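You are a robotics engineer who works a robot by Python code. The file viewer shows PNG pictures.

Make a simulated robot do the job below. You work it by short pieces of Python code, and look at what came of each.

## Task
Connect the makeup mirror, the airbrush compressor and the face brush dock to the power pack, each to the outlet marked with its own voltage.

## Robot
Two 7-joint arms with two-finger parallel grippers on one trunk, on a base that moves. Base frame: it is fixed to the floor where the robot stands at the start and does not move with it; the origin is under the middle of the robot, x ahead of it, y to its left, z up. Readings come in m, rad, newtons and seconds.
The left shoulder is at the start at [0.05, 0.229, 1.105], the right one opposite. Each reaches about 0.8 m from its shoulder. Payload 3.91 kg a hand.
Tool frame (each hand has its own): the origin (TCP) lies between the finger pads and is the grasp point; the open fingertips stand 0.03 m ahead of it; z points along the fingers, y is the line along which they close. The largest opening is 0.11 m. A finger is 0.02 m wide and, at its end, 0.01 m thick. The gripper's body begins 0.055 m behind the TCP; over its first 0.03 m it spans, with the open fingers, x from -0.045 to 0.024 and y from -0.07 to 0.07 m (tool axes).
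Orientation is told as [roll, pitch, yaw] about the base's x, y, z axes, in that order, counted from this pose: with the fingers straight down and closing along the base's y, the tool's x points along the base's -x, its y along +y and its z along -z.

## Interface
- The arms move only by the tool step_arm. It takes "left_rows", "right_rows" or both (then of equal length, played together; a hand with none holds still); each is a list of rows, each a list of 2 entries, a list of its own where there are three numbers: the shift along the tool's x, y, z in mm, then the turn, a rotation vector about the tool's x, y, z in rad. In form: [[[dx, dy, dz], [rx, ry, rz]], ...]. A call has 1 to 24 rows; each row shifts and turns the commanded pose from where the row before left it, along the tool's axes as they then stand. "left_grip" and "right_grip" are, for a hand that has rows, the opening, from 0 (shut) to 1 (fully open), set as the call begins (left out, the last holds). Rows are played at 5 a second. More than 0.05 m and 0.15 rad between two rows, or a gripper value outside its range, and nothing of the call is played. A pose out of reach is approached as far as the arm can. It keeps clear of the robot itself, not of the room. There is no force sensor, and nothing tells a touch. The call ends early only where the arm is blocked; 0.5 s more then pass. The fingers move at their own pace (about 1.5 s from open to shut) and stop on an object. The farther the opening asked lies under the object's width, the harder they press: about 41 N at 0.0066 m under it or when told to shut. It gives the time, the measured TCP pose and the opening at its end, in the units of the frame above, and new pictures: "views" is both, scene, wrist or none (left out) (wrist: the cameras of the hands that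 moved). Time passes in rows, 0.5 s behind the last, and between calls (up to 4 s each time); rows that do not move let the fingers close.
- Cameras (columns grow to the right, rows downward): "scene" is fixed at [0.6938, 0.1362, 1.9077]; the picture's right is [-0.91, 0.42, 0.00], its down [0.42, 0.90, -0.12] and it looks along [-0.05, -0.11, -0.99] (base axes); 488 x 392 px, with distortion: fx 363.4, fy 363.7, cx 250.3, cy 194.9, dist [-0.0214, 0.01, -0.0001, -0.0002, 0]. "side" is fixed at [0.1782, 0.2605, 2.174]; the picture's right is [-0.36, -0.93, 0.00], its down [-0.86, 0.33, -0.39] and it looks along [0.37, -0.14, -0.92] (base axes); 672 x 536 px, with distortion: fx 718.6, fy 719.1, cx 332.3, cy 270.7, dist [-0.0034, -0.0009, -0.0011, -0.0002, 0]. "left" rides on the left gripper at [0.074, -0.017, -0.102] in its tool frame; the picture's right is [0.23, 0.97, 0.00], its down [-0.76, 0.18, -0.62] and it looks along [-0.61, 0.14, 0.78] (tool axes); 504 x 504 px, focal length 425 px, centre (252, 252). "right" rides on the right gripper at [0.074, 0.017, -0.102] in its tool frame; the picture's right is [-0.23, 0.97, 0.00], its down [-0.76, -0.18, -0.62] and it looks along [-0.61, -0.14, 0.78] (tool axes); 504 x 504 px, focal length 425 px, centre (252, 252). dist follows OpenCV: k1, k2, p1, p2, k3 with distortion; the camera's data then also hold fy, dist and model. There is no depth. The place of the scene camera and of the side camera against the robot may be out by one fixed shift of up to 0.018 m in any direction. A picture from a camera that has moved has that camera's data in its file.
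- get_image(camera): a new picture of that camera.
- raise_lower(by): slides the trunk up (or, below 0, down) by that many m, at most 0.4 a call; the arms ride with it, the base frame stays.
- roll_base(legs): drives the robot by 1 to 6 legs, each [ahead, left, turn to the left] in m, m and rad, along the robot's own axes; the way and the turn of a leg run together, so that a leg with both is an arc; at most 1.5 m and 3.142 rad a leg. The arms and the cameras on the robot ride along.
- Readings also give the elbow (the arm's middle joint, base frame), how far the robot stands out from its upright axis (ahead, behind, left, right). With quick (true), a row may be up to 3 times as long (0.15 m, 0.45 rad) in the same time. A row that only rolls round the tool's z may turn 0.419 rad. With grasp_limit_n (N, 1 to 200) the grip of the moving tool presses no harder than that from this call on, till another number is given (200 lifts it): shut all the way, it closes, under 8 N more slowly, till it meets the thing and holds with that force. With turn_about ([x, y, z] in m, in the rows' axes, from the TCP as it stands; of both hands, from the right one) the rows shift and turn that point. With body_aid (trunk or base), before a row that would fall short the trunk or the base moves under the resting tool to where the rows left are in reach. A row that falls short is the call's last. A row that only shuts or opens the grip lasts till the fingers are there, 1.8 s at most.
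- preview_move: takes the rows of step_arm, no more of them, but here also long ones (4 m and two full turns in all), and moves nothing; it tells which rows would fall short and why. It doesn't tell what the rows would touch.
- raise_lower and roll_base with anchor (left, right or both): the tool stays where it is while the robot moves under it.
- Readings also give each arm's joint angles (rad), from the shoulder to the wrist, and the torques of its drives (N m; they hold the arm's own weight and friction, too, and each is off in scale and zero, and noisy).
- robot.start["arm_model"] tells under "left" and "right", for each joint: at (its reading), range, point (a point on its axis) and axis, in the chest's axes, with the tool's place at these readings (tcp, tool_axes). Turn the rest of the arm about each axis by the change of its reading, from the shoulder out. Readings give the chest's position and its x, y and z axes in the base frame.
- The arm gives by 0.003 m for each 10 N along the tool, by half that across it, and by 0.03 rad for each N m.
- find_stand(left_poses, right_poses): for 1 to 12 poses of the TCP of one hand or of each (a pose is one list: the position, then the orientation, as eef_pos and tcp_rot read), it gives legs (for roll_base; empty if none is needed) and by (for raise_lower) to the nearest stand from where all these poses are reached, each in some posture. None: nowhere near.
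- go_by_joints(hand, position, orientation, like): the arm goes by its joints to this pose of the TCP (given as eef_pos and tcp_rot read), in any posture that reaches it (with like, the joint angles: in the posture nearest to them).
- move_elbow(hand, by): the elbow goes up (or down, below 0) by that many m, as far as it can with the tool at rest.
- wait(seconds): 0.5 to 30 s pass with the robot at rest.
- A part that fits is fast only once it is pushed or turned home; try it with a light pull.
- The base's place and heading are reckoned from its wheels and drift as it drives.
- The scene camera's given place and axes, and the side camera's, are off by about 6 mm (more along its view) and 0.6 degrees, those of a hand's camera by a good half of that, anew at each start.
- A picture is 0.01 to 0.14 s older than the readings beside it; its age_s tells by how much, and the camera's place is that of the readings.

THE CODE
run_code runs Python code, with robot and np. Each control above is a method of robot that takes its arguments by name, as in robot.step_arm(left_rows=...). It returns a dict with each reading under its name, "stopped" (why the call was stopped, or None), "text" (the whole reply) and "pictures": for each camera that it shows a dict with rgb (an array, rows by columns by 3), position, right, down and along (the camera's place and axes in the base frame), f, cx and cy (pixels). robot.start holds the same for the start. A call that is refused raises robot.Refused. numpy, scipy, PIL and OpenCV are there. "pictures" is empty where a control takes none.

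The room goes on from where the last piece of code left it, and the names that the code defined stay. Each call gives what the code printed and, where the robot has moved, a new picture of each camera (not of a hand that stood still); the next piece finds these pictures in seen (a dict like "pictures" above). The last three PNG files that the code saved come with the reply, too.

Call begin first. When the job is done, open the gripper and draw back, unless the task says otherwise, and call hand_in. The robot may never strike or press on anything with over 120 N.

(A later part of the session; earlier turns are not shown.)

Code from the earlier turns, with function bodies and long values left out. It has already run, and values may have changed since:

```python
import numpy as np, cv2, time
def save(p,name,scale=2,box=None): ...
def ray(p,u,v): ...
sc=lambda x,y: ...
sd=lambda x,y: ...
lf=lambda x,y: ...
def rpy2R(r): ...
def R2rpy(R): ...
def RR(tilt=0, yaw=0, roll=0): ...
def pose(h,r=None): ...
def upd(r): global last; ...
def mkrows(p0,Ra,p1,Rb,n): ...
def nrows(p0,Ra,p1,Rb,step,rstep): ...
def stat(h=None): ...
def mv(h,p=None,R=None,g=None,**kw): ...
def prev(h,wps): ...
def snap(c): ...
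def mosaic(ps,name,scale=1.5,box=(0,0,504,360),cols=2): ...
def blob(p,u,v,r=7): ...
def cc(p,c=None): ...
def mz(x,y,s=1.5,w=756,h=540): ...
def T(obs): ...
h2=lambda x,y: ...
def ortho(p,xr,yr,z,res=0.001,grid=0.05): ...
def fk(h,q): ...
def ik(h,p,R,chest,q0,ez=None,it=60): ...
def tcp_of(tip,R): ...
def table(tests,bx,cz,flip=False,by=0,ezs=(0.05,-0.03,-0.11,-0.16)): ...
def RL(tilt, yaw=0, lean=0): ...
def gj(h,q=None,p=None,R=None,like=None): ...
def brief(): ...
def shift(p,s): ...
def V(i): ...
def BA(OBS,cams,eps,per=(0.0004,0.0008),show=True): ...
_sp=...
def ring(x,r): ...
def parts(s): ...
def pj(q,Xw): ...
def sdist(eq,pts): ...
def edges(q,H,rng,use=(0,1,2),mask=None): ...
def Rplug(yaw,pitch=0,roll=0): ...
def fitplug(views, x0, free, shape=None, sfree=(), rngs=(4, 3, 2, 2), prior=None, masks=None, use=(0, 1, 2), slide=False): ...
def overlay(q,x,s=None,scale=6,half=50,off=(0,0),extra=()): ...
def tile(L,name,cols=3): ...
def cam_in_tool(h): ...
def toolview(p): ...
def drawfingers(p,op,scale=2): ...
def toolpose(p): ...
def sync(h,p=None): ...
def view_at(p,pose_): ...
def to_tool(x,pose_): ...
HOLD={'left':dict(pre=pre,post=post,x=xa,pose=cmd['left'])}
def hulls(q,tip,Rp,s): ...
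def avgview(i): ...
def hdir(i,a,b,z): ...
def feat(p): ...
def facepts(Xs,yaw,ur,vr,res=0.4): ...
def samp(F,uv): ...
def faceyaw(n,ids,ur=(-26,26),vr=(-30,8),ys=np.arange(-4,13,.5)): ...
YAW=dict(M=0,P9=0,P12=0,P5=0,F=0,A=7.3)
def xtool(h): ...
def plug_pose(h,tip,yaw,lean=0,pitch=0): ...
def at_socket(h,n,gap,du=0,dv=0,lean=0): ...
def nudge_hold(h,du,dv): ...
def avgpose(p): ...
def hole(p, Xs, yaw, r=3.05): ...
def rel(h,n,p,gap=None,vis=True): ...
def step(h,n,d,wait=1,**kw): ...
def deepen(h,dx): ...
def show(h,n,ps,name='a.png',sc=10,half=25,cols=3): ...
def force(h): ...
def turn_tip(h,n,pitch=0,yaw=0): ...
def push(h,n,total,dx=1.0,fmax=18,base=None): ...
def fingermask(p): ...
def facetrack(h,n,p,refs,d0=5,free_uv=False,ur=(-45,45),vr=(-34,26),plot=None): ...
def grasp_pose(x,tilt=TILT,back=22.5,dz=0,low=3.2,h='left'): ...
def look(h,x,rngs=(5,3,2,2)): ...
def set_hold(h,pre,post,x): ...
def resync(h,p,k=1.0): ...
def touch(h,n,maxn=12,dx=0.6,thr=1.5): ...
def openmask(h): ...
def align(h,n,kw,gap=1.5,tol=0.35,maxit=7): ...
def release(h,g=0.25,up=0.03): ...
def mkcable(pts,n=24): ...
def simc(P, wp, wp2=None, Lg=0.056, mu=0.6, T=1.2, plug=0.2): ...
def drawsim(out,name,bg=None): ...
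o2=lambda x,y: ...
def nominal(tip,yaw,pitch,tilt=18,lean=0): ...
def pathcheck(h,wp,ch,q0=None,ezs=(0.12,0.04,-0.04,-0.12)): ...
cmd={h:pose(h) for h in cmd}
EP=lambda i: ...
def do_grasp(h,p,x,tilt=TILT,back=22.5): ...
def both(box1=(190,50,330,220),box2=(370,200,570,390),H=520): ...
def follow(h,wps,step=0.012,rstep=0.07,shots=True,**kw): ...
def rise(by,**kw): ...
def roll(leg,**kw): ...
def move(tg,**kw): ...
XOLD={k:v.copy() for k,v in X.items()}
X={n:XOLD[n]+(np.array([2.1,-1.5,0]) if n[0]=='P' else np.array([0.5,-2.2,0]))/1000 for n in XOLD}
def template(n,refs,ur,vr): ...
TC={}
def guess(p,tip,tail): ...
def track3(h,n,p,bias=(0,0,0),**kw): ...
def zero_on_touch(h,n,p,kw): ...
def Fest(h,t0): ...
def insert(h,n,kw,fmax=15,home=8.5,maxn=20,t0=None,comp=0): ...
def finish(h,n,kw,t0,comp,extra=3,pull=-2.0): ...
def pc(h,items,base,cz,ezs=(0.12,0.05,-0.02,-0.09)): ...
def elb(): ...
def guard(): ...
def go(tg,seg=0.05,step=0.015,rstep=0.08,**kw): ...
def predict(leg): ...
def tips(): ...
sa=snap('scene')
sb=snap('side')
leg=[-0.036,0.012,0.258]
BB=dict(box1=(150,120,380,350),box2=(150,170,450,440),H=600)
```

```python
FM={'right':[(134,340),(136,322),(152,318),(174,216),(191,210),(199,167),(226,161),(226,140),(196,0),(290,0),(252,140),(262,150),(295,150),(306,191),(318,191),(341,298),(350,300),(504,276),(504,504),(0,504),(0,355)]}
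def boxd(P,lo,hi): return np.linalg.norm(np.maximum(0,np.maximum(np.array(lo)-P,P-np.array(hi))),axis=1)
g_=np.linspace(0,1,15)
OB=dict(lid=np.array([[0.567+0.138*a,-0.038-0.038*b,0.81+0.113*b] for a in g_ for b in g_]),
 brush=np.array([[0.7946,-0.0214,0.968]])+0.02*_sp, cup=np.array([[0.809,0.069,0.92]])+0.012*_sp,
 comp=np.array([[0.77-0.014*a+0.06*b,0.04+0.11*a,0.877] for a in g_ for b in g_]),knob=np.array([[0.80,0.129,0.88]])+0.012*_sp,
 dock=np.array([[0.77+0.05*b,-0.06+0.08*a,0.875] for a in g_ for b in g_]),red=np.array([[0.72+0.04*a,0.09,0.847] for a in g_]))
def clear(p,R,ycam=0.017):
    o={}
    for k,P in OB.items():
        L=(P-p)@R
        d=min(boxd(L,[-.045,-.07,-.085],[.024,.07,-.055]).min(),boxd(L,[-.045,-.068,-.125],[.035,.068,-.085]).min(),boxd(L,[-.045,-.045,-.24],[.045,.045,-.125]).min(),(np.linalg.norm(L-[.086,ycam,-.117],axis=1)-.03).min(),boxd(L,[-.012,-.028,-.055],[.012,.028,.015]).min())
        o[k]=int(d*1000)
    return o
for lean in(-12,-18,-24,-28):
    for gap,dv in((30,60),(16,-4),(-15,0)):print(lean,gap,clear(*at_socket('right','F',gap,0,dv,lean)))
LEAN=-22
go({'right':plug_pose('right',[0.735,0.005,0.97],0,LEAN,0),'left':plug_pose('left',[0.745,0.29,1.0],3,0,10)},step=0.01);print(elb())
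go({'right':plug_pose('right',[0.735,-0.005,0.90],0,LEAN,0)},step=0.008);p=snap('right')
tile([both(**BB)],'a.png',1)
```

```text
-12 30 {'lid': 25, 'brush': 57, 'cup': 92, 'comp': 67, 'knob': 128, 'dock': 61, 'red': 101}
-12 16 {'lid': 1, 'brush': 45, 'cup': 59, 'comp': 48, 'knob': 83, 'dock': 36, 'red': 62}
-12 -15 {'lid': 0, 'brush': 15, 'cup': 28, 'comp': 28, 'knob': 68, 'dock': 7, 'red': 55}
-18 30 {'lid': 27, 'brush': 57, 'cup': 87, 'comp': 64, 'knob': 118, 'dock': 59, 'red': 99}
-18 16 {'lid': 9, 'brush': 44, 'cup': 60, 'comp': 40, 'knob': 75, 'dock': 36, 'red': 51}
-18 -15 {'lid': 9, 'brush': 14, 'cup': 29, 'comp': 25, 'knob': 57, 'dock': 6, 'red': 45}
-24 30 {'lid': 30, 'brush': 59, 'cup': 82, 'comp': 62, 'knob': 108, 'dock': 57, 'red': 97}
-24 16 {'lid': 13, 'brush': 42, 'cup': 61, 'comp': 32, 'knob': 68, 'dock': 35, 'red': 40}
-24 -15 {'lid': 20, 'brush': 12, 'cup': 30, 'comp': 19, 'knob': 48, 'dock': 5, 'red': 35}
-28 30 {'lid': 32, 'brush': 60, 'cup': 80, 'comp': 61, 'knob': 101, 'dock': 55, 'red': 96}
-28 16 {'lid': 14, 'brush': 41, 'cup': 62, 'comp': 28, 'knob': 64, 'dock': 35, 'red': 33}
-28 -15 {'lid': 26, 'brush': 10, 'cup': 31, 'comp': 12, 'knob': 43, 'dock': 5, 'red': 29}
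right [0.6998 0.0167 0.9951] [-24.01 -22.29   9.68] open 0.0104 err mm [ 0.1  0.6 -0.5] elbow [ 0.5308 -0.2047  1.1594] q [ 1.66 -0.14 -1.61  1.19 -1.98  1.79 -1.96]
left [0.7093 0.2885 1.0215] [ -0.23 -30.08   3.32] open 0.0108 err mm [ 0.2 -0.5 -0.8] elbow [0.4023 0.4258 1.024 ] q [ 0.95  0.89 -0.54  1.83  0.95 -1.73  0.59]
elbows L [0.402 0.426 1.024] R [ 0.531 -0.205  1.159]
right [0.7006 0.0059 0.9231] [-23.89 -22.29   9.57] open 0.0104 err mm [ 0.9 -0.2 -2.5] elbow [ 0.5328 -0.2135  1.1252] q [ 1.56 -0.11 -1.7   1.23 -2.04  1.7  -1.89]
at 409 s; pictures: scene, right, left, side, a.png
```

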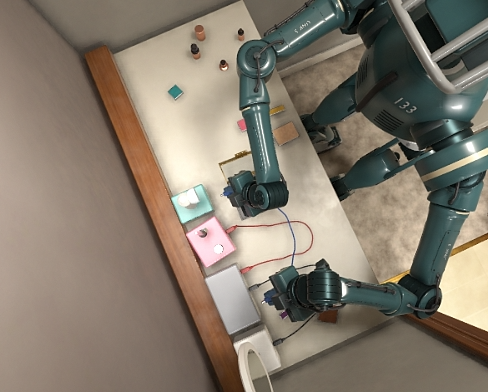

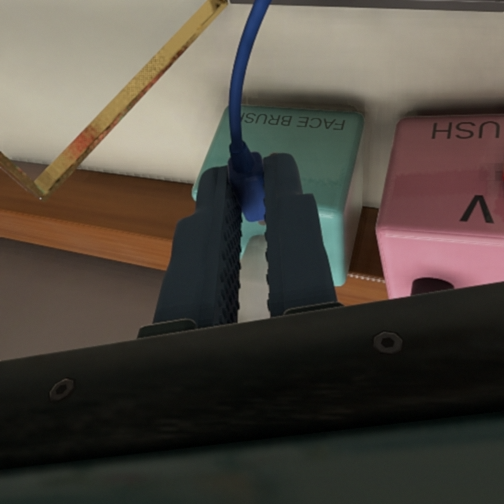

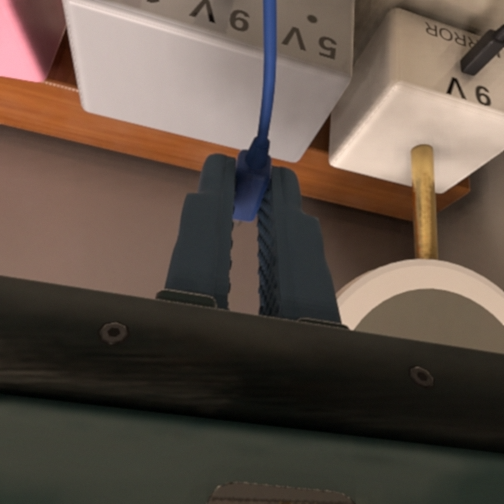

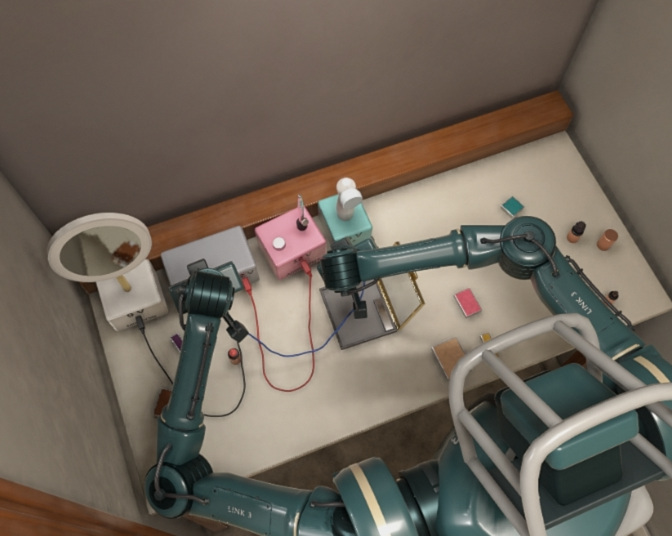

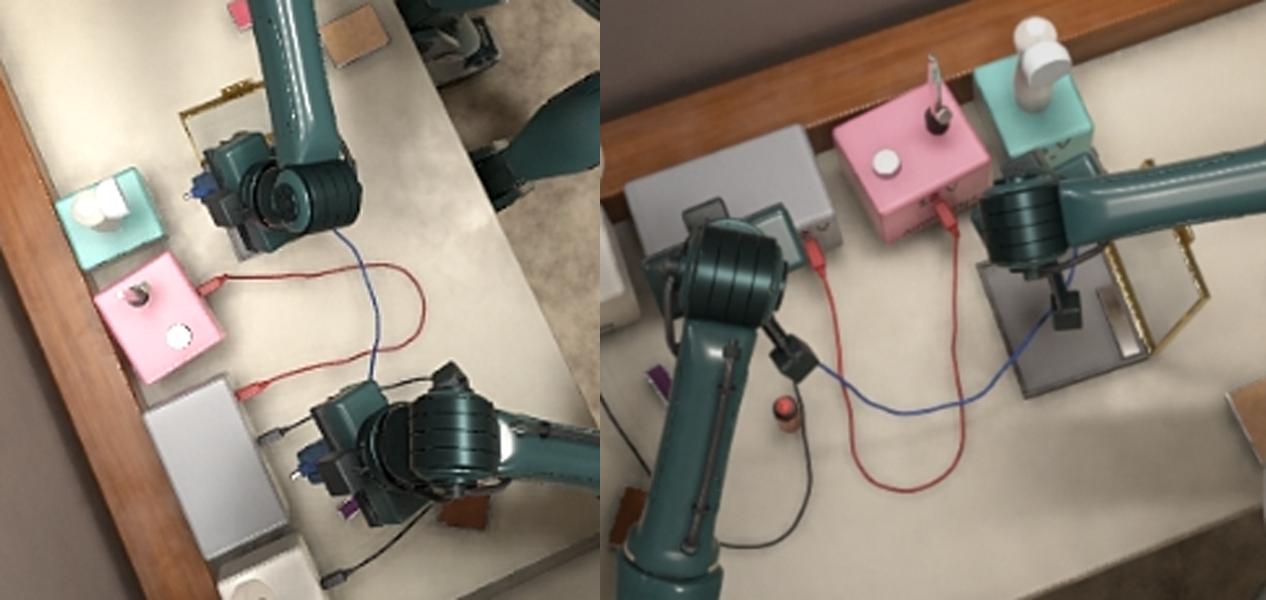

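```python
import io,contextlib
def relocate(h,n,p,kw,rng=8):
    key=(n,tuple(kw['refs']),kw.get('ur',(-45,45)),kw.get('vr',(-34,26)))
    if key not in TC:TC[key]=template(n,*key[1:])
    T_,M_=TC[key];Lc=facepts(np.zeros(3),YAW[n],key[2],key[3],0.4).reshape(-1,3);q=view_at(p,avgpose(p));F=feat(p);mk=fingermask(p).astype('f4');best=[]
    for dx in np.arange(-rng,rng+.1,.7):
        for dy in np.arange(-rng,rng+.1,.7):
            uv=pj(q,X[n]+np.array([dx,dy,0])/1000+Lc);m=(samp(mk,uv)>.99)&M_;best.append((np.corrcoef(np.clip(samp(F,uv)[m],0,.45),np.clip(T_[m],0,.45))[0,1],dx,dy))
    b=max(best);print('relocate',n,np.round(b,2));return np.array([b[1],b[2],0])/1000
FK=dict(refs=[202,13],ur=(-36,36),vr=(-34,26))
dF=relocate('right','F',p,FK);X['F']=X['F']+dF;print(X['F'])
for k in OB: OB[k]=OB[k]+(X['F']-XOLD['F'])
LEAN=-24
go({'right':at_socket('right','F',24,8,20,LEAN)},step=0.006)
go({'right':at_socket('right','F',14,2.5,-3,LEAN)},step=0.004);mv('right',verbose=False);p=snap('right');print(clear(*pose('right')))
z=track3('right','F',p,**FK);rel('right','F',p)
tile([both(**BB)],'a.png',1);save(p,'b.png',3,(100,80,420,340))
```

```text
relocate F [ 0.78  1.1  -0.3 ]
[ 0.7714 -0.0224  0.8403]
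right [ 0.712  -0.0018  0.8839] [-26.24 -21.89  10.43] open 0.0104 err mm [-0.1  0.7 -1.6] elbow [ 0.5327 -0.2096  1.1018] q [ 1.5  -0.13 -1.78  1.14 -2.08  1.64 -1.92]
right [ 0.7223 -0.0072  0.8613] [-26.01 -21.89  10.37] open 0.0104 err mm [ 0.2  0.8 -1.2] elbow [ 0.5263 -0.2061  1.0917] q [ 1.46 -0.14 -1.8   1.08 -2.1   1.58 -1.94]
{'lid': 18, 'brush': 39, 'cup': 58, 'comp': 30, 'knob': 63, 'dock': 33, 'red': 38}
   -> in -12.40 du 3.02 dv -4.19 0.56  pose [-12.5   2.3  -3.6]
pose: gap 12.53 du 2.26 dv -3.62 | image: uv 259.43 241.89 (0.71,-0.09) du 3.12 dv -4.05 ang [-23.9  -0.2   0. ] tq [12.55 -1.04  4.38 -0.3   0.14]
at 414 s; pictures: scene, right, side, a.png, b.png
```

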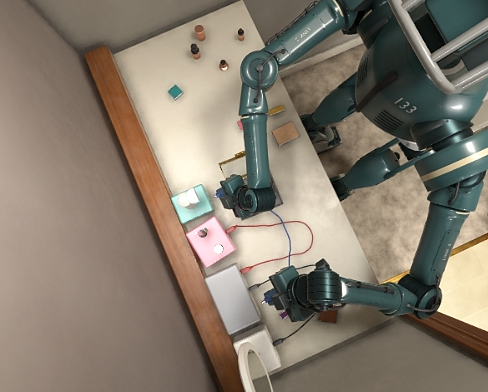

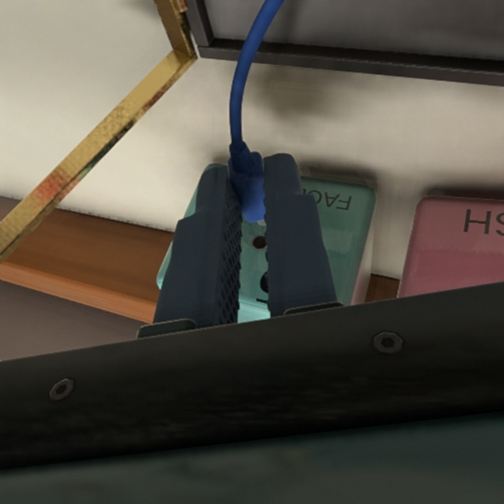

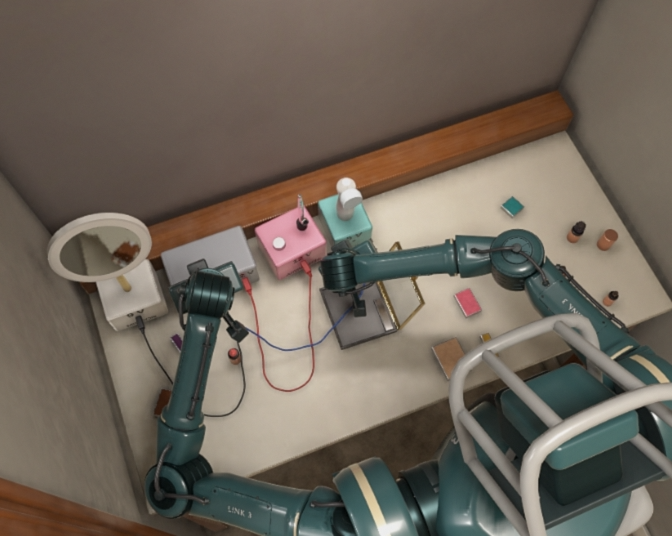

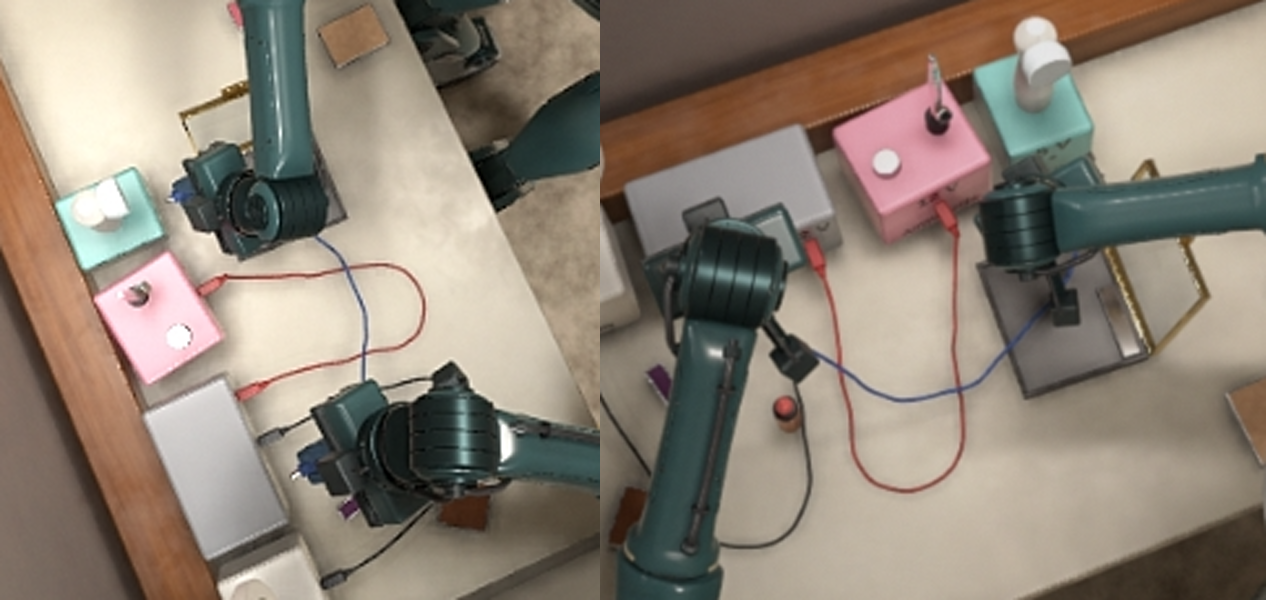

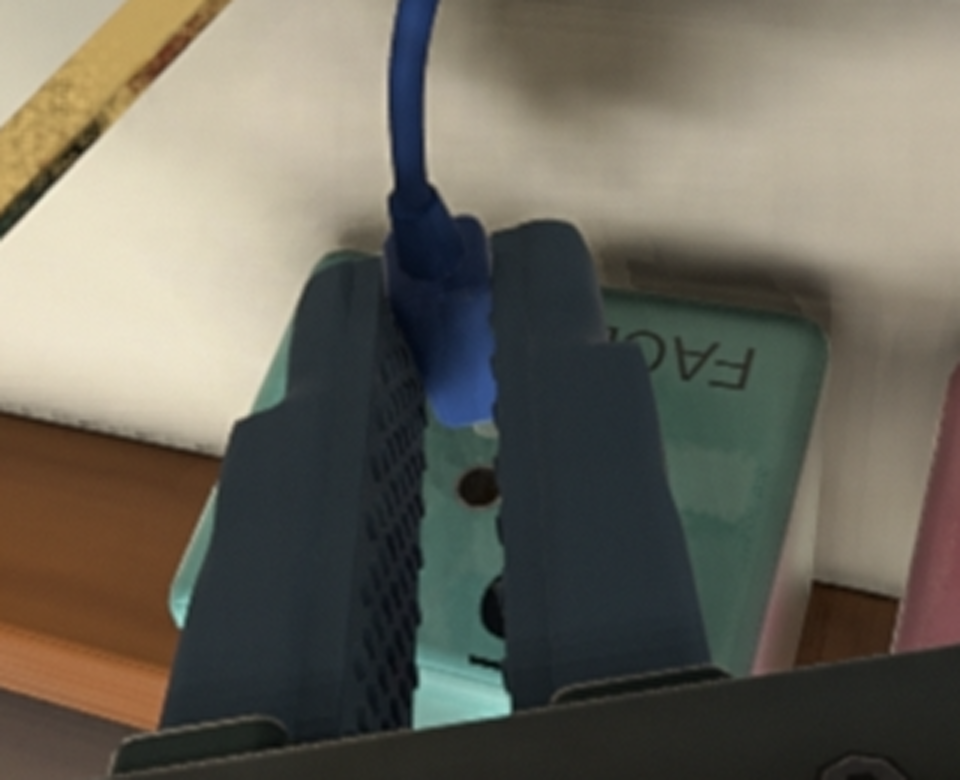

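```python
import inspect
stat()
```

```text
left [0.7093 0.2885 1.0215] [ -0.23 -30.08   3.32] open 0.0108 err mm [ 0.2 -0.5 -0.8] elbow [0.4048 0.4232 1.0259] q [ 0.95  0.89 -0.54  1.83  0.95 -1.73  0.59]
right [ 0.7233 -0.0081  0.8611] [-25.9  -22.    10.26] open 0.0104 err mm [ 1.2 -0.1 -1.4] elbow [ 0.5263 -0.2061  1.0917] q [ 1.46 -0.14 -1.8   1.07 -2.1   1.58 -1.94]
at 414 s; pictures: none, as the robot has not moved
```

```python
p,R=at_socket('right','F',5,1.6,-6.2,LEAN)
mv('right',p,R,step=0.003,verbose=False);mv('right',verbose=False)
p=snap('right');rel('right','F',p);show('right','F',[p],'a.png',cols=1)
from PIL import Image
Image.fromarray(cv2.resize(p['rgb'],None,fx=2,fy=2,interpolation=cv2.INTER_CUBIC)).save('b.png')
print(clear(*pose('right')))
```

```text
pose: gap 5.44 du 2.01 dv -7.34 | image: uv 254.47 240.32 (0.69,-0.06) du 2.87 dv -7.00 ang [-23.9  -0.2   0. ] tq [13.48 -0.51  4.27 -0.36  0.23]
{'lid': 21, 'brush': 34, 'cup': 53, 'comp': 23, 'knob': 58, 'dock': 28, 'red': 33}
at 415 s; pictures: scene, right, side, a.png, b.png
```

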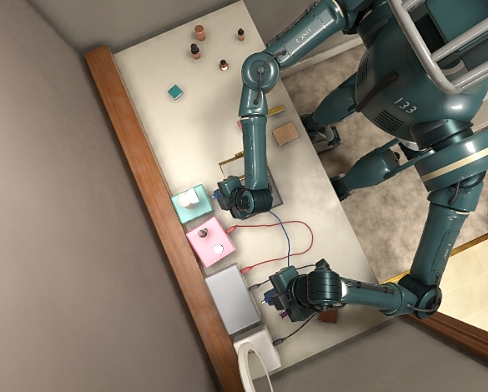

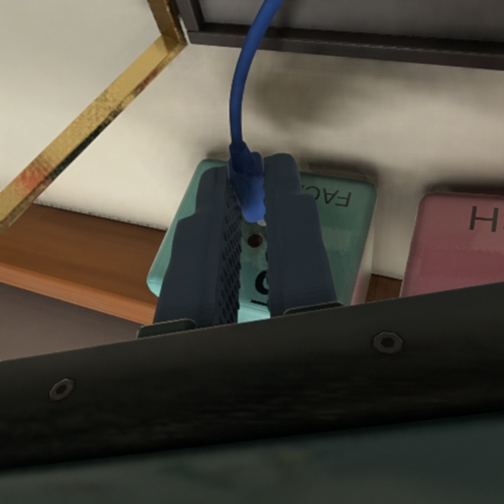

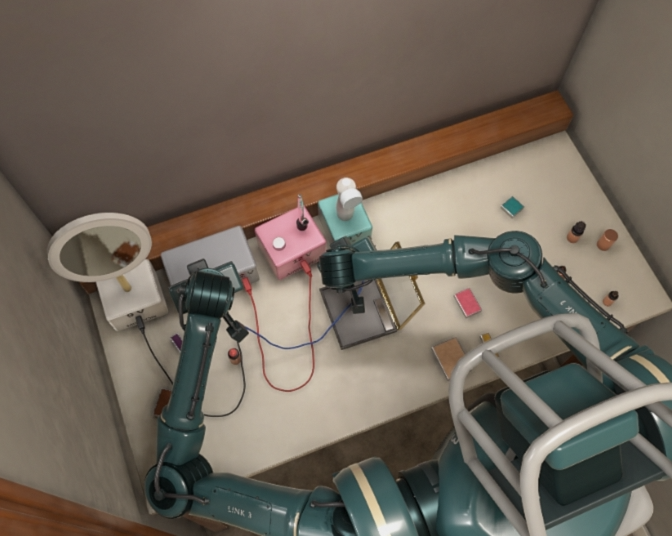

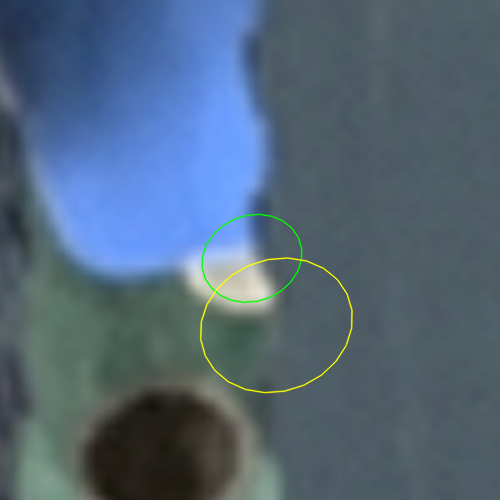

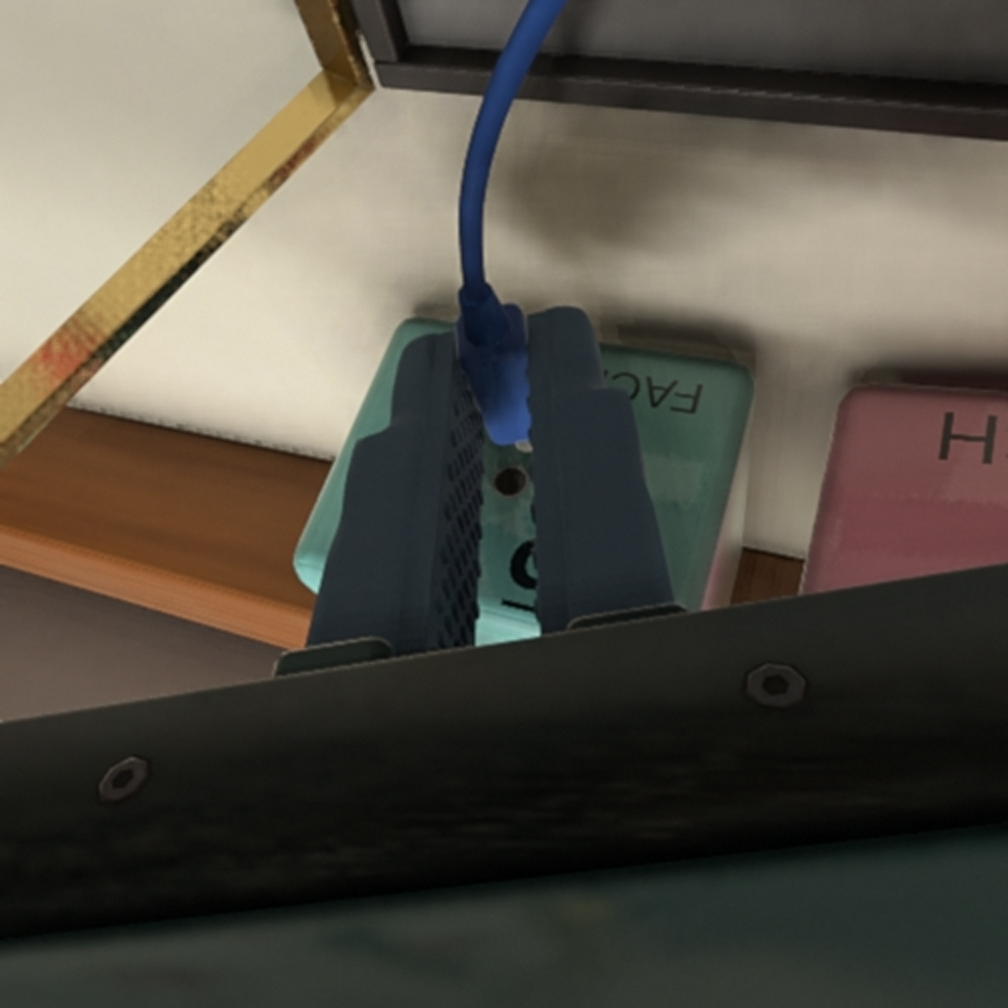

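```python
step('right','F',[1.5,-0.6,0.8],wait=1)
rec=touch('right','F')
for p,v,F in rec[-4:]:
    rel('right','F',p,gap=0); track3('right','F',p,**FK)
show('right','F',[r[0] for r in rec[-3:]],'a.png',cols=3)
```

```text
in -3.3 du 0.8 dv -6.0 F 0.4
in -2.1 du -0.3 dv -5.9 F 1.5
pose: gap 3.27 du 0.76 dv -6.04 | image: uv 256.68 236.47 (0.71,-0.04) du 0.52 dv -7.65 ang [-23.9  -0.2   0. ] tq [12.76 -1.24  4.23 -1.01  0.11]
   -> in -2.93 du 1.50 dv -6.22 0.59  pose [-3.3  0.8 -6. ]
pose: gap 2.05 du -0.34 dv -5.90 | image: uv 257.38 235.43 (0.73,-0.04) du 0.38 dv -7.14 ang [-24.   -0.2   0. ] tq [12.76 -1.24  4.23 -1.01  0.11]
   -> in -1.81 du 0.91 dv -6.24 0.59  pose [-2.1 -0.3 -5.9]
at 417 s; pictures: scene, right, side, a.png
```

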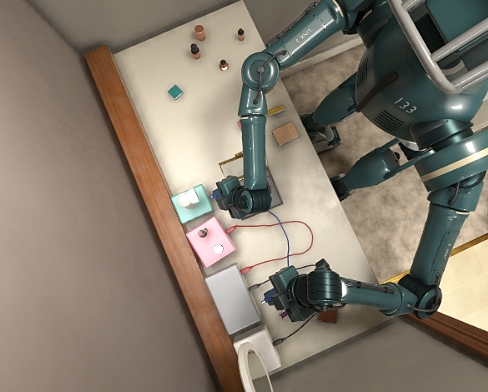

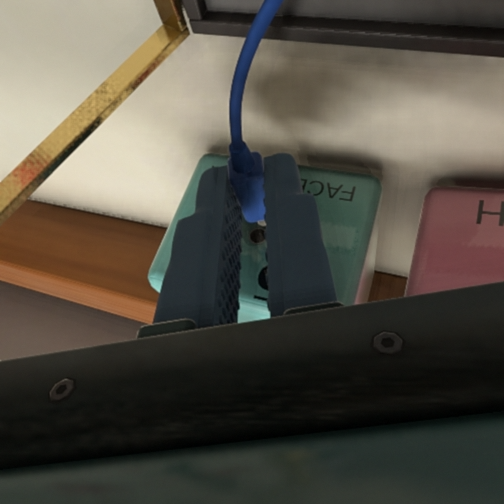

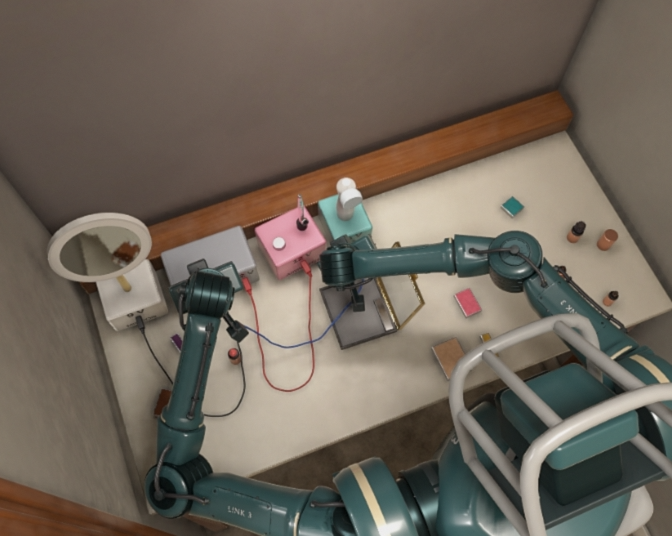

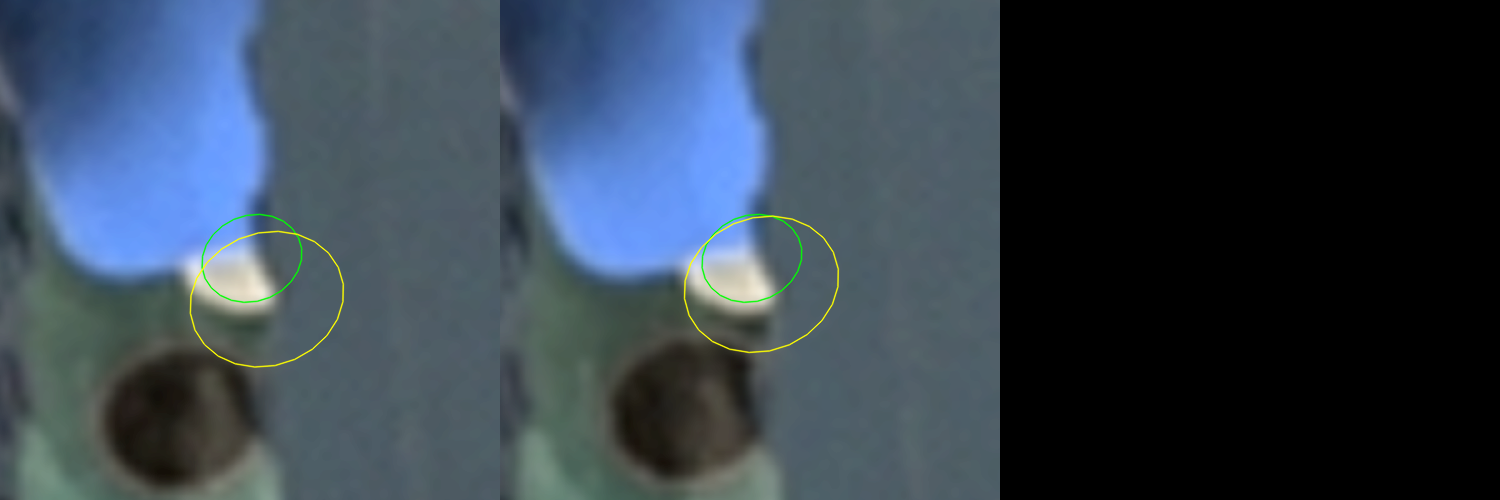

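```python
rec2=touch('right','F',maxn=6,thr=2.0)
for p,v,F in rec2[-4:]:
    rel('right','F',p,gap=0); track3('right','F',p,**FK)
show('right','F',[r[0] for r in rec2[-3:]],'a.png',cols=3)
```

```text
in -1.0 du 1.5 dv -6.2 F -0.1
in -0.7 du 0.6 dv -6.5 F -0.2
in -0.7 du 0.6 dv -6.4 F -0.9
in -0.6 du 0.6 dv -6.4 F 1.7
in -0.6 du 0.6 dv -6.4 F -0.2
in -1.2 du 0.9 dv -6.3 F 3.5
pose: gap 0.66 du 0.62 dv -6.44 | image: uv 256.02 232.86 (0.50,0.60) du 1.29 dv -6.15 ang [-23.9  -0.2   0. ] tq [13.83 -1.01  4.26 -0.87 -0.18]
   -> in -0.25 du 1.42 dv -6.61 0.59  pose [-0.7  0.6 -6.4]
pose: gap 0.60 du 0.65 dv -6.43 | image: uv 255.85 232.89 (0.54,0.48) du 1.35 dv -6.18 ang [-23.9  -0.1   0.1] tq [13.83 -1.01  4.26 -0.87 -0.18]
   -> in -0.26 du 1.43 dv -6.57 0.59  pose [-0.6  0.6 -6.4]
pose: gap 0.59 du 0.65 dv -6.41 | image: uv 256.02 232.67 (0.56,0.59) du 1.31 dv -6.07 ang [-23.9  -0.1   0.1] tq [13.83 -1.01  4.26 -0.87 -0.18]
   -> in -0.17 du 1.41 dv -6.63 0.59  pose [-0.6  0.6 -6.4]
pose: gap 1.17 du 0.91 dv -6.27 | image: uv 256.03 232.54 (0.54,0.63) du 1.32 dv -6.02 ang [-24.    0.1   0.1] tq [13.83 -1.01  4.26 -0.87 -0.18]
   -> in -1.13 du 1.59 dv -5.91 0.59  pose [-1.2  0.9 -6.3]
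at 420 s; pictures: scene, side, a.png
```

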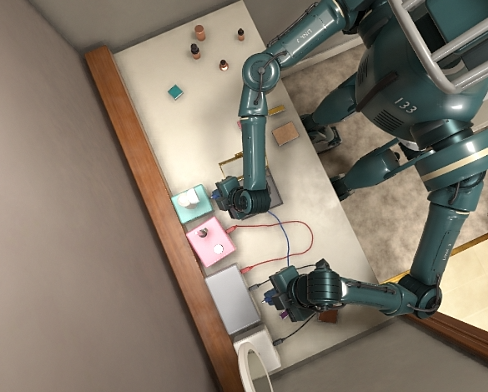

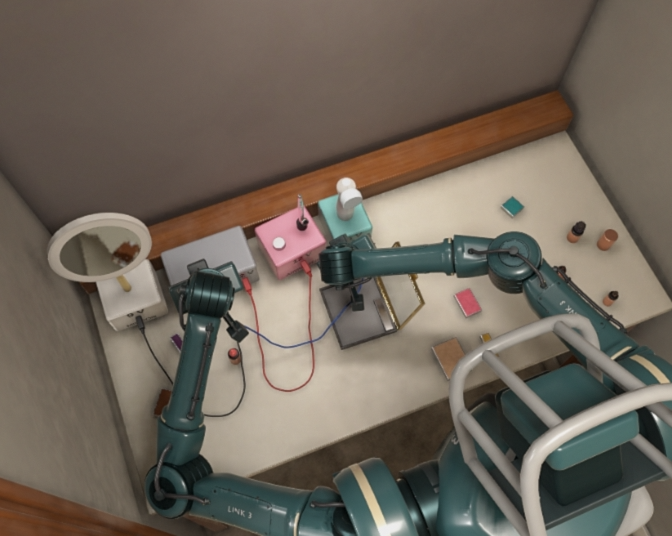

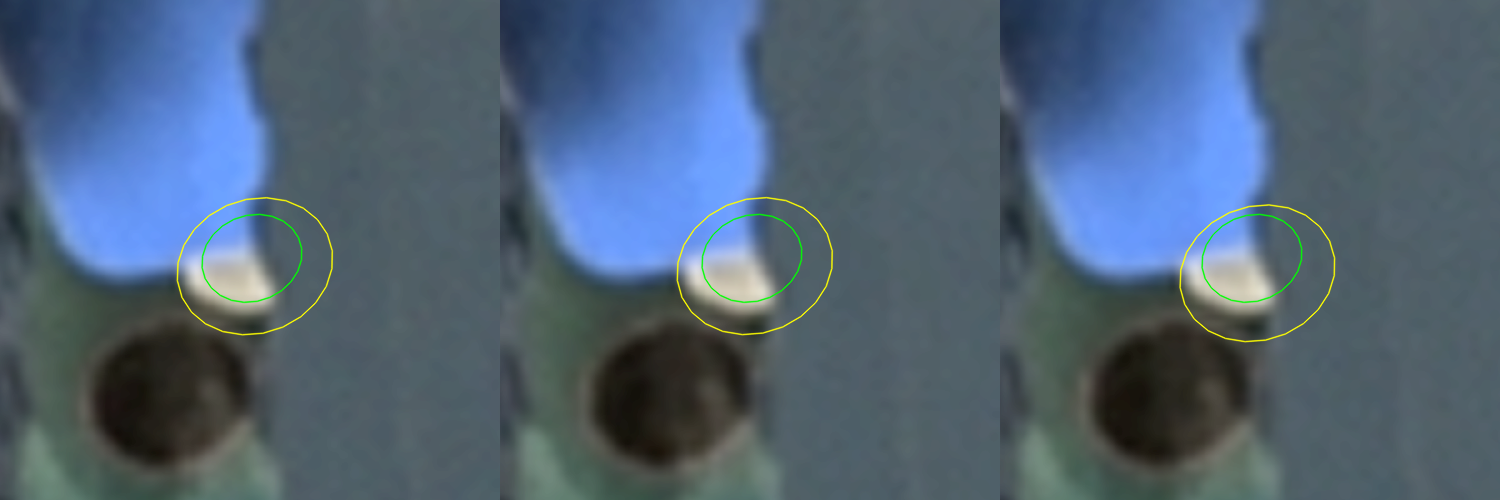

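```python
p=rec2[-2][0];q=toolview(p);H=HOLD['right'];c=pj(q,H['t'])[0];o=np.round(c).astype(int)-25
t2p=lambda x,y:(np.array([x,y])+.5)/10+o-.5
print(c,t2p(252,258),'hole',t2p(168,393))
t,R=avgpose(p);Rs=Rplug(YAW['F']);tip=t+R@H['t'];qq=view_at(p,(t,R))
def onface(uv):
    oo,d=ray(qq,*uv);k=((tip-oo)@Rs[:,0])/(d@Rs[:,0]);return Rs.T@(oo+k*d-tip)*1000
print('hole',onface(t2p(168,393)),'pin',onface(t2p(244,266)))
k={a:b for a,b in FK.items() if a!='bias'}
for kk in [k,dict(refs=[202],ur=(5,40),vr=(-36,26)),dict(refs=[13],ur=(5,40),vr=(-36,26))]:
    for pp in [r[0] for r in rec+rec2]:
        track3('right','F',pp,**kk)
    print()
step('right','F',[-4,0,0],wait=1);p=snap('right');rel('right','F',p)
print(cmd['right'][0], Rs.T@(cmd['right'][0]+cmd['right'][1]@H['t']-X['F'])*1000)
```

```text
[263.6822 220.3123] [263.75 220.35] hole [255.35 233.85]
hole [ 0.     -1.4115  6.6368] pin [ 0.     -0.1758  0.4328]
   -> in -2.93 du 1.50 dv -6.22 0.59  pose [-3.3  0.8 -6. ]
   -> in -1.81 du 0.91 dv -6.24 0.59  pose [-2.1 -0.3 -5.9]
   -> in -0.73 du 1.57 dv -6.57 0.58  pose [-1.   1.5 -6.2]
   -> in -0.13 du 1.38 dv -6.66 0.58  pose [-0.7  0.6 -6.5]
   -> in -0.25 du 1.42 dv -6.61 0.59  pose [-0.7  0.6 -6.4]
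   -> in -0.26 du 1.43 dv -6.57 0.59  pose [-0.6  0.6 -6.4]
   -> in -0.17 du 1.41 dv -6.63 0.59  pose [-0.6  0.6 -6.4]
   -> in -1.13 du 1.59 dv -5.91 0.59  pose [-1.2  0.9 -6.3]

   -> in 3.11 du 0.44 dv -9.60 0.63  pose [-3.3  0.8 -6. ]
   -> in 2.68 du 0.04 dv -8.65 0.62  pose [-2.1 -0.3 -5.9]
   -> in 4.81 du 0.56 dv -9.70 0.62  pose [-1.   1.5 -6.2]
   -> in 4.79 du 0.50 dv -9.50 0.61  pose [-0.7  0.6 -6.5]
   -> in 4.95 du 0.47 dv -9.60 0.62  pose [-0.7  0.6 -6.4]
   -> in 5.09 du 0.46 dv -9.67 0.61  pose [-0.6  0.6 -6.4]
   -> in 4.77 du 0.53 dv -9.45 0.62  pose [-0.6  0.6 -6.4]
   -> in 4.29 du 0.57 dv -9.10 0.61  pose [-1.2  0.9 -6.3]

   -> in 4.60 du -0.08 dv -10.60 0.68  pose [-3.3  0.8 -6. ]
   -> in 4.22 du -0.43 dv -9.71 0.67  pose [-2.1 -0.3 -5.9]
   -> in 5.91 du 0.11 dv -10.46 0.67  pose [-1.   1.5 -6.2]
   -> in 6.64 du -0.09 dv -10.79 0.66  pose [-0.7  0.6 -6.5]
   -> in 6.14 du 0.01 dv -10.40 0.67  pose [-0.7  0.6 -6.4]
   -> in 6.25 du 0.00 dv -10.43 0.66  pose [-0.6  0.6 -6.4]
   -> in 6.05 du 0.06 dv -10.31 0.67  pose [-0.6  0.6 -6.4]
   -> in 6.39 du -0.01 dv -10.50 0.66  pose [-1.2  0.9 -6.3]

pose: gap 2.96 du 0.56 dv -5.93 | image: uv 256.63 236.25 (0.69,-0.02) du 1.66 dv -6.17 ang [-23.9  -0.2   0. ] tq [12.55 -1.77  4.17 -0.13  0.18]
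[ 0.7334 -0.0095  0.8601] [-2.7  1.  -5.4]
at 421 s; pictures: scene, side
```

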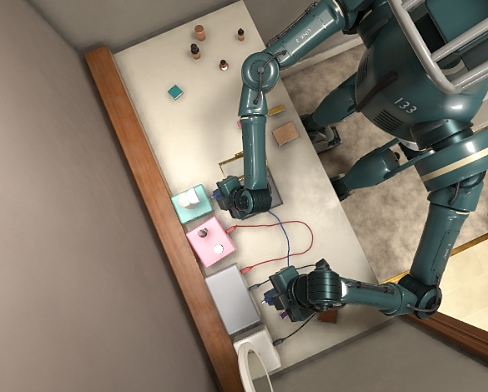

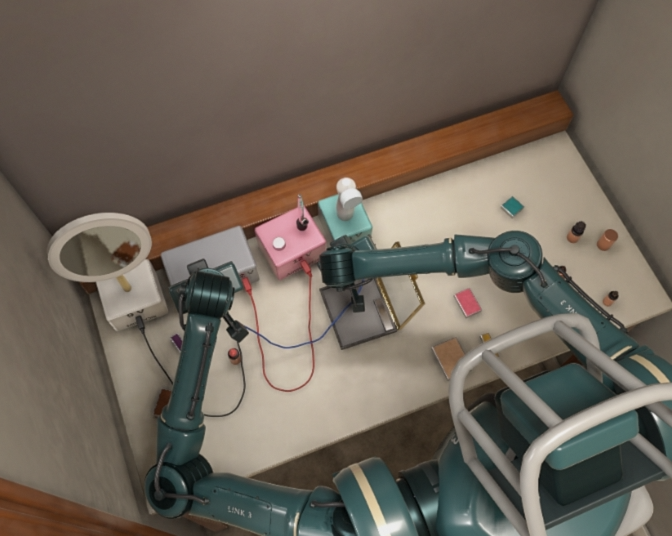

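```python
def selftemplate(h,n,p,z,tag,ur,vr):
    t,R=avgpose(p);q=view_at(p,(t,R));tip=t+R@HOLD[h]['t'];Rs=Rplug(YAW[n])
    Lc=facepts(np.zeros(3),YAW[n],ur,vr,0.4);sh=Lc.shape;uv=pj(q,tip-Rs@np.array(z)/1000+Lc.reshape(-1,3))
    T_=samp(feat(p),uv);M_=samp(fingermask(p).astype('f4'),uv)>.99
    TC[(n,(tag,),ur,vr)]=(T_,M_)
    return dict(refs=[tag],ur=ur,vr=vr),(np.clip(T_/0.45,0,1)*255*M_+(~M_)*100).reshape(sh[:2]).astype('u1')
FK2,im=selftemplate('right','F',rec2[-2][0],[0,1.24,-6.2],'c',(-36,38),(-36,28))
Image.fromarray(cv2.resize(im,None,fx=4,fy=4)).save('b.png')
for pp in [r[0] for r in rec+rec2]+[p]:
    track3('right','F',pp,**FK2)
```

```text
   -> in -2.53 du 1.30 dv -5.85 0.99  pose [-3.3  0.8 -6. ]
   -> in -1.11 du 0.64 dv -6.12 0.99  pose [-2.1 -0.3 -5.9]
   -> in -0.61 du 1.42 dv -6.01 0.99  pose [-1.   1.5 -6.2]
   -> in -0.05 du 1.24 dv -6.19 1.00  pose [-0.7  0.6 -6.5]
   -> in -0.17 du 1.26 dv -6.12 1.00  pose [-0.7  0.6 -6.4]
   -> in -0.16 du 1.27 dv -6.08 1.00  pose [-0.6  0.6 -6.4]
   -> in -0.03 du 1.25 dv -6.18 1.00  pose [-0.6  0.6 -6.4]
   -> in -0.07 du 1.28 dv -6.07 1.00  pose [-1.2  0.9 -6.3]
   -> in -2.28 du 1.26 dv -5.86 0.99  pose [-3.   0.6 -5.9]
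at 421 s; pictures: b.png
```

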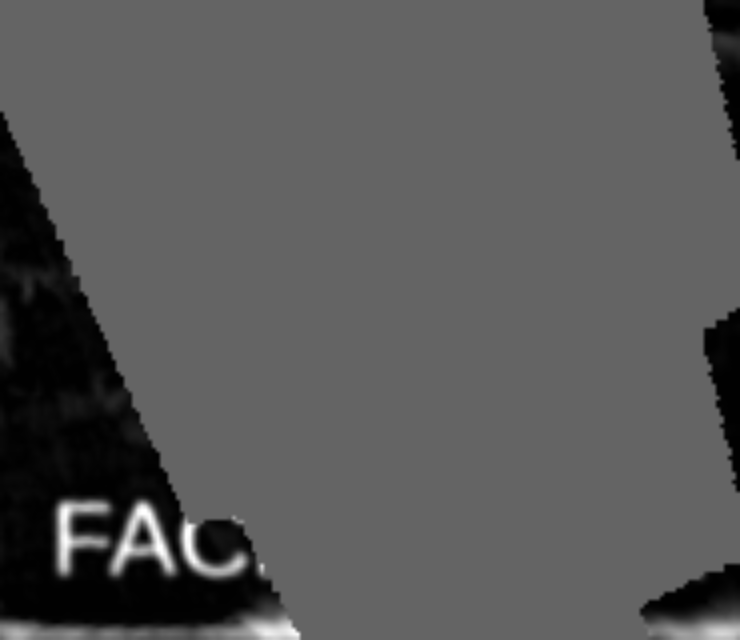

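```python
p,z=align('right','F',FK2,tol=0.4,maxit=5)
rel('right','F',p,vis=False);show('right','F',[p],'a.png',cols=1)
```

```text
-> in -2.30 du 1.26 dv -5.86 0.99  pose [-3.   0.6 -5.9]
   -> in -1.54 du 0.64 dv -0.32 0.97  pose [-2.8 -0.1  0.2]
   -> in -0.81 du -0.12 dv -0.03 0.97  pose [-1.  -0.4  0.1]
pose: gap 1.01 du -0.39 dv 0.14 ang [-23.9  -0.2   0. ] tq [12.7  -1.38  4.14 -0.68  0.12]
at 422 s; pictures: scene, right, side, a.png
```

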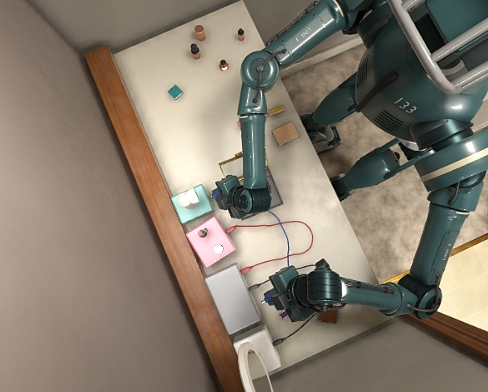

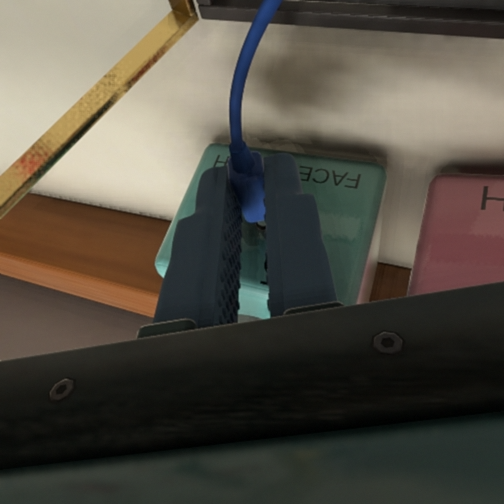

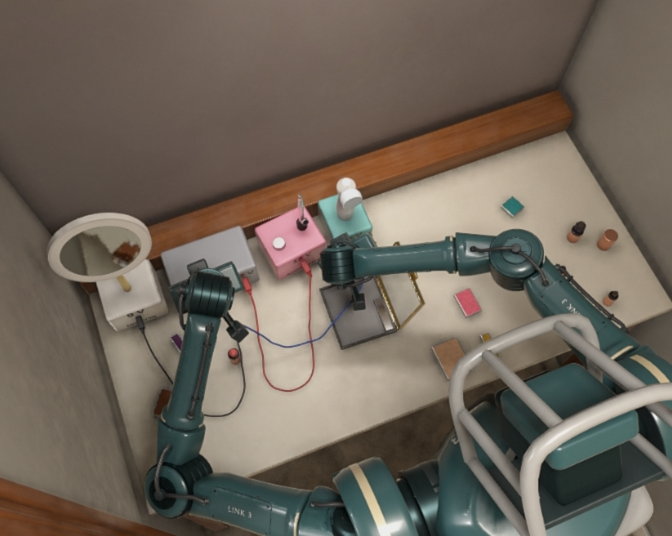

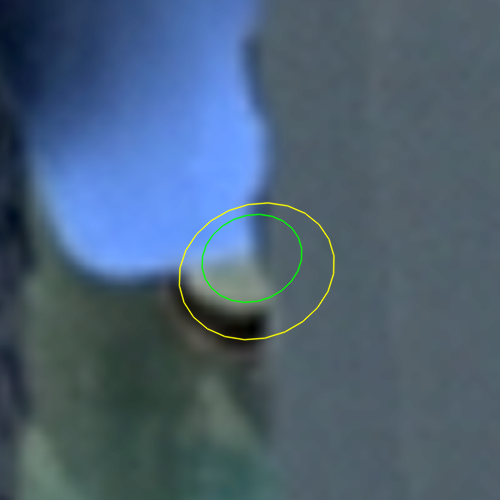

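```python
FK3,im=selftemplate('right','F',p,[-0.7,-0.1,0.0],'d',(-36,38),(-36,28))
def insert2(h,n,kw,fmax=15,home=8.5,maxn=20,t0=None,comp=0):
    if t0 is None: t0=force(h)[1]
    ps=[];zs=[]
    for i in range(maxn):
        pp,_=push(h,n,1,dx=1.0,fmax=99,base=t0);p=pp[-1];ps.append(p);z=track3(h,n,p,**kw);zs.append(z[0]);F=Fest(h,t0)
        if F>fmax or (z[0]>home and F>11.5) or (len(zs)>3 and min(zs[-3:])>home):break
        if F>6 and comp==0: turn_tip(h,n,0.5);comp=0.5
    return ps,t0,comp
ps,t0,comp=insert2('right','F',FK3,maxn=9)
show('right','F',ps[::3]+[ps[-1]],'a.png',cols=4,sc=8)
```

```text
in -0.8 du -0.2 dv 0.3 | cmd in -0.9 | F 0.3 N ang [-23.9  -0.1   0. ] [ 0.4  0.3 -0.1  0.2 -0.1  0.   0.1]
   -> in 0.19 du -0.52 dv -0.02 0.99  pose [-0.8 -0.2  0.3]
in -0.4 du -0.2 dv 0.2 | cmd in 0.1 | F 0.4 N ang [-23.9  -0.1   0. ] [ 0.5  1.1  0.2  0.3 -0.1 -0.  -0. ]
   -> in 0.59 du -0.53 dv -0.01 0.99  pose [-0.4 -0.2  0.2]
in 0.3 du -0.7 dv 0.2 | cmd in 1.1 | F 1.7 N ang [-24.  -0.   0.] [ 0.5  0.2  0.3 -0.  -0.3 -0.1  0. ]
   -> in 1.47 du -0.46 dv 0.09 0.99  pose [ 0.3 -0.7  0.2]
in 0.4 du -0.6 dv 0.2 | cmd in 2.1 | F 1.8 N ang [-23.9  -0.    0.1] [ 1.2  2.   0.3  0.3 -0.4 -0.1  0. ]
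   -> in 1.41 du -0.45 dv 0.14 0.99  pose [ 0.4 -0.6  0.2]
in 1.9 du -0.5 dv -0.0 | cmd in 3.1 | F 3.1 N ang [-23.9   0.1  -0.1] [ 1.   0.8  0.1 -0.3 -0.6 -0.2  0. ]
   -> in 2.76 du -0.51 dv -0.03 0.98  pose [ 1.9 -0.5 -0. ]
in 2.3 du -0.6 dv -1.1 | cmd in 4.1 | F 3.8 N ang [-23.9   0.2   0. ] [ 1.2  1.   0.1 -0.3 -0.7 -0.4  0. ]
   -> in 3.28 du -0.50 dv 0.02 0.98  pose [ 2.3 -0.6 -1.1]
in 2.6 du -0.6 dv -1.0 | cmd in 5.1 | F 4.0 N ang [-24.    0.2  -0.1] [ 1.4  1.2  0.1 -0.2 -0.7 -0.5 -0. ]
   -> in 3.73 du -0.52 dv -0.05 0.98  pose [ 2.6 -0.6 -1. ]
in 3.4 du -0.8 dv 0.1 | cmd in 6.1 | F 5.2 N ang [-24.    0.3   0. ] [ 1.7  1.6  0.4 -0.8 -0.9 -0.5  0. ]
   -> in 4.17 du -0.49 dv 0.03 0.97  pose [ 3.4 -0.8  0.1]
in 4.8 du -0.1 dv -0.5 | cmd in 7.1 | F 5.7 N ang [-23.9   0.3   0. ] [ 1.8  1.6 -0.1 -0.6 -1.  -0.7 -0. ]
   -> in 5.21 du -0.69 dv -0.46 0.97  pose [ 4.8 -0.1 -0.5]
at 426 s; pictures: scene, right, side, a.png
```

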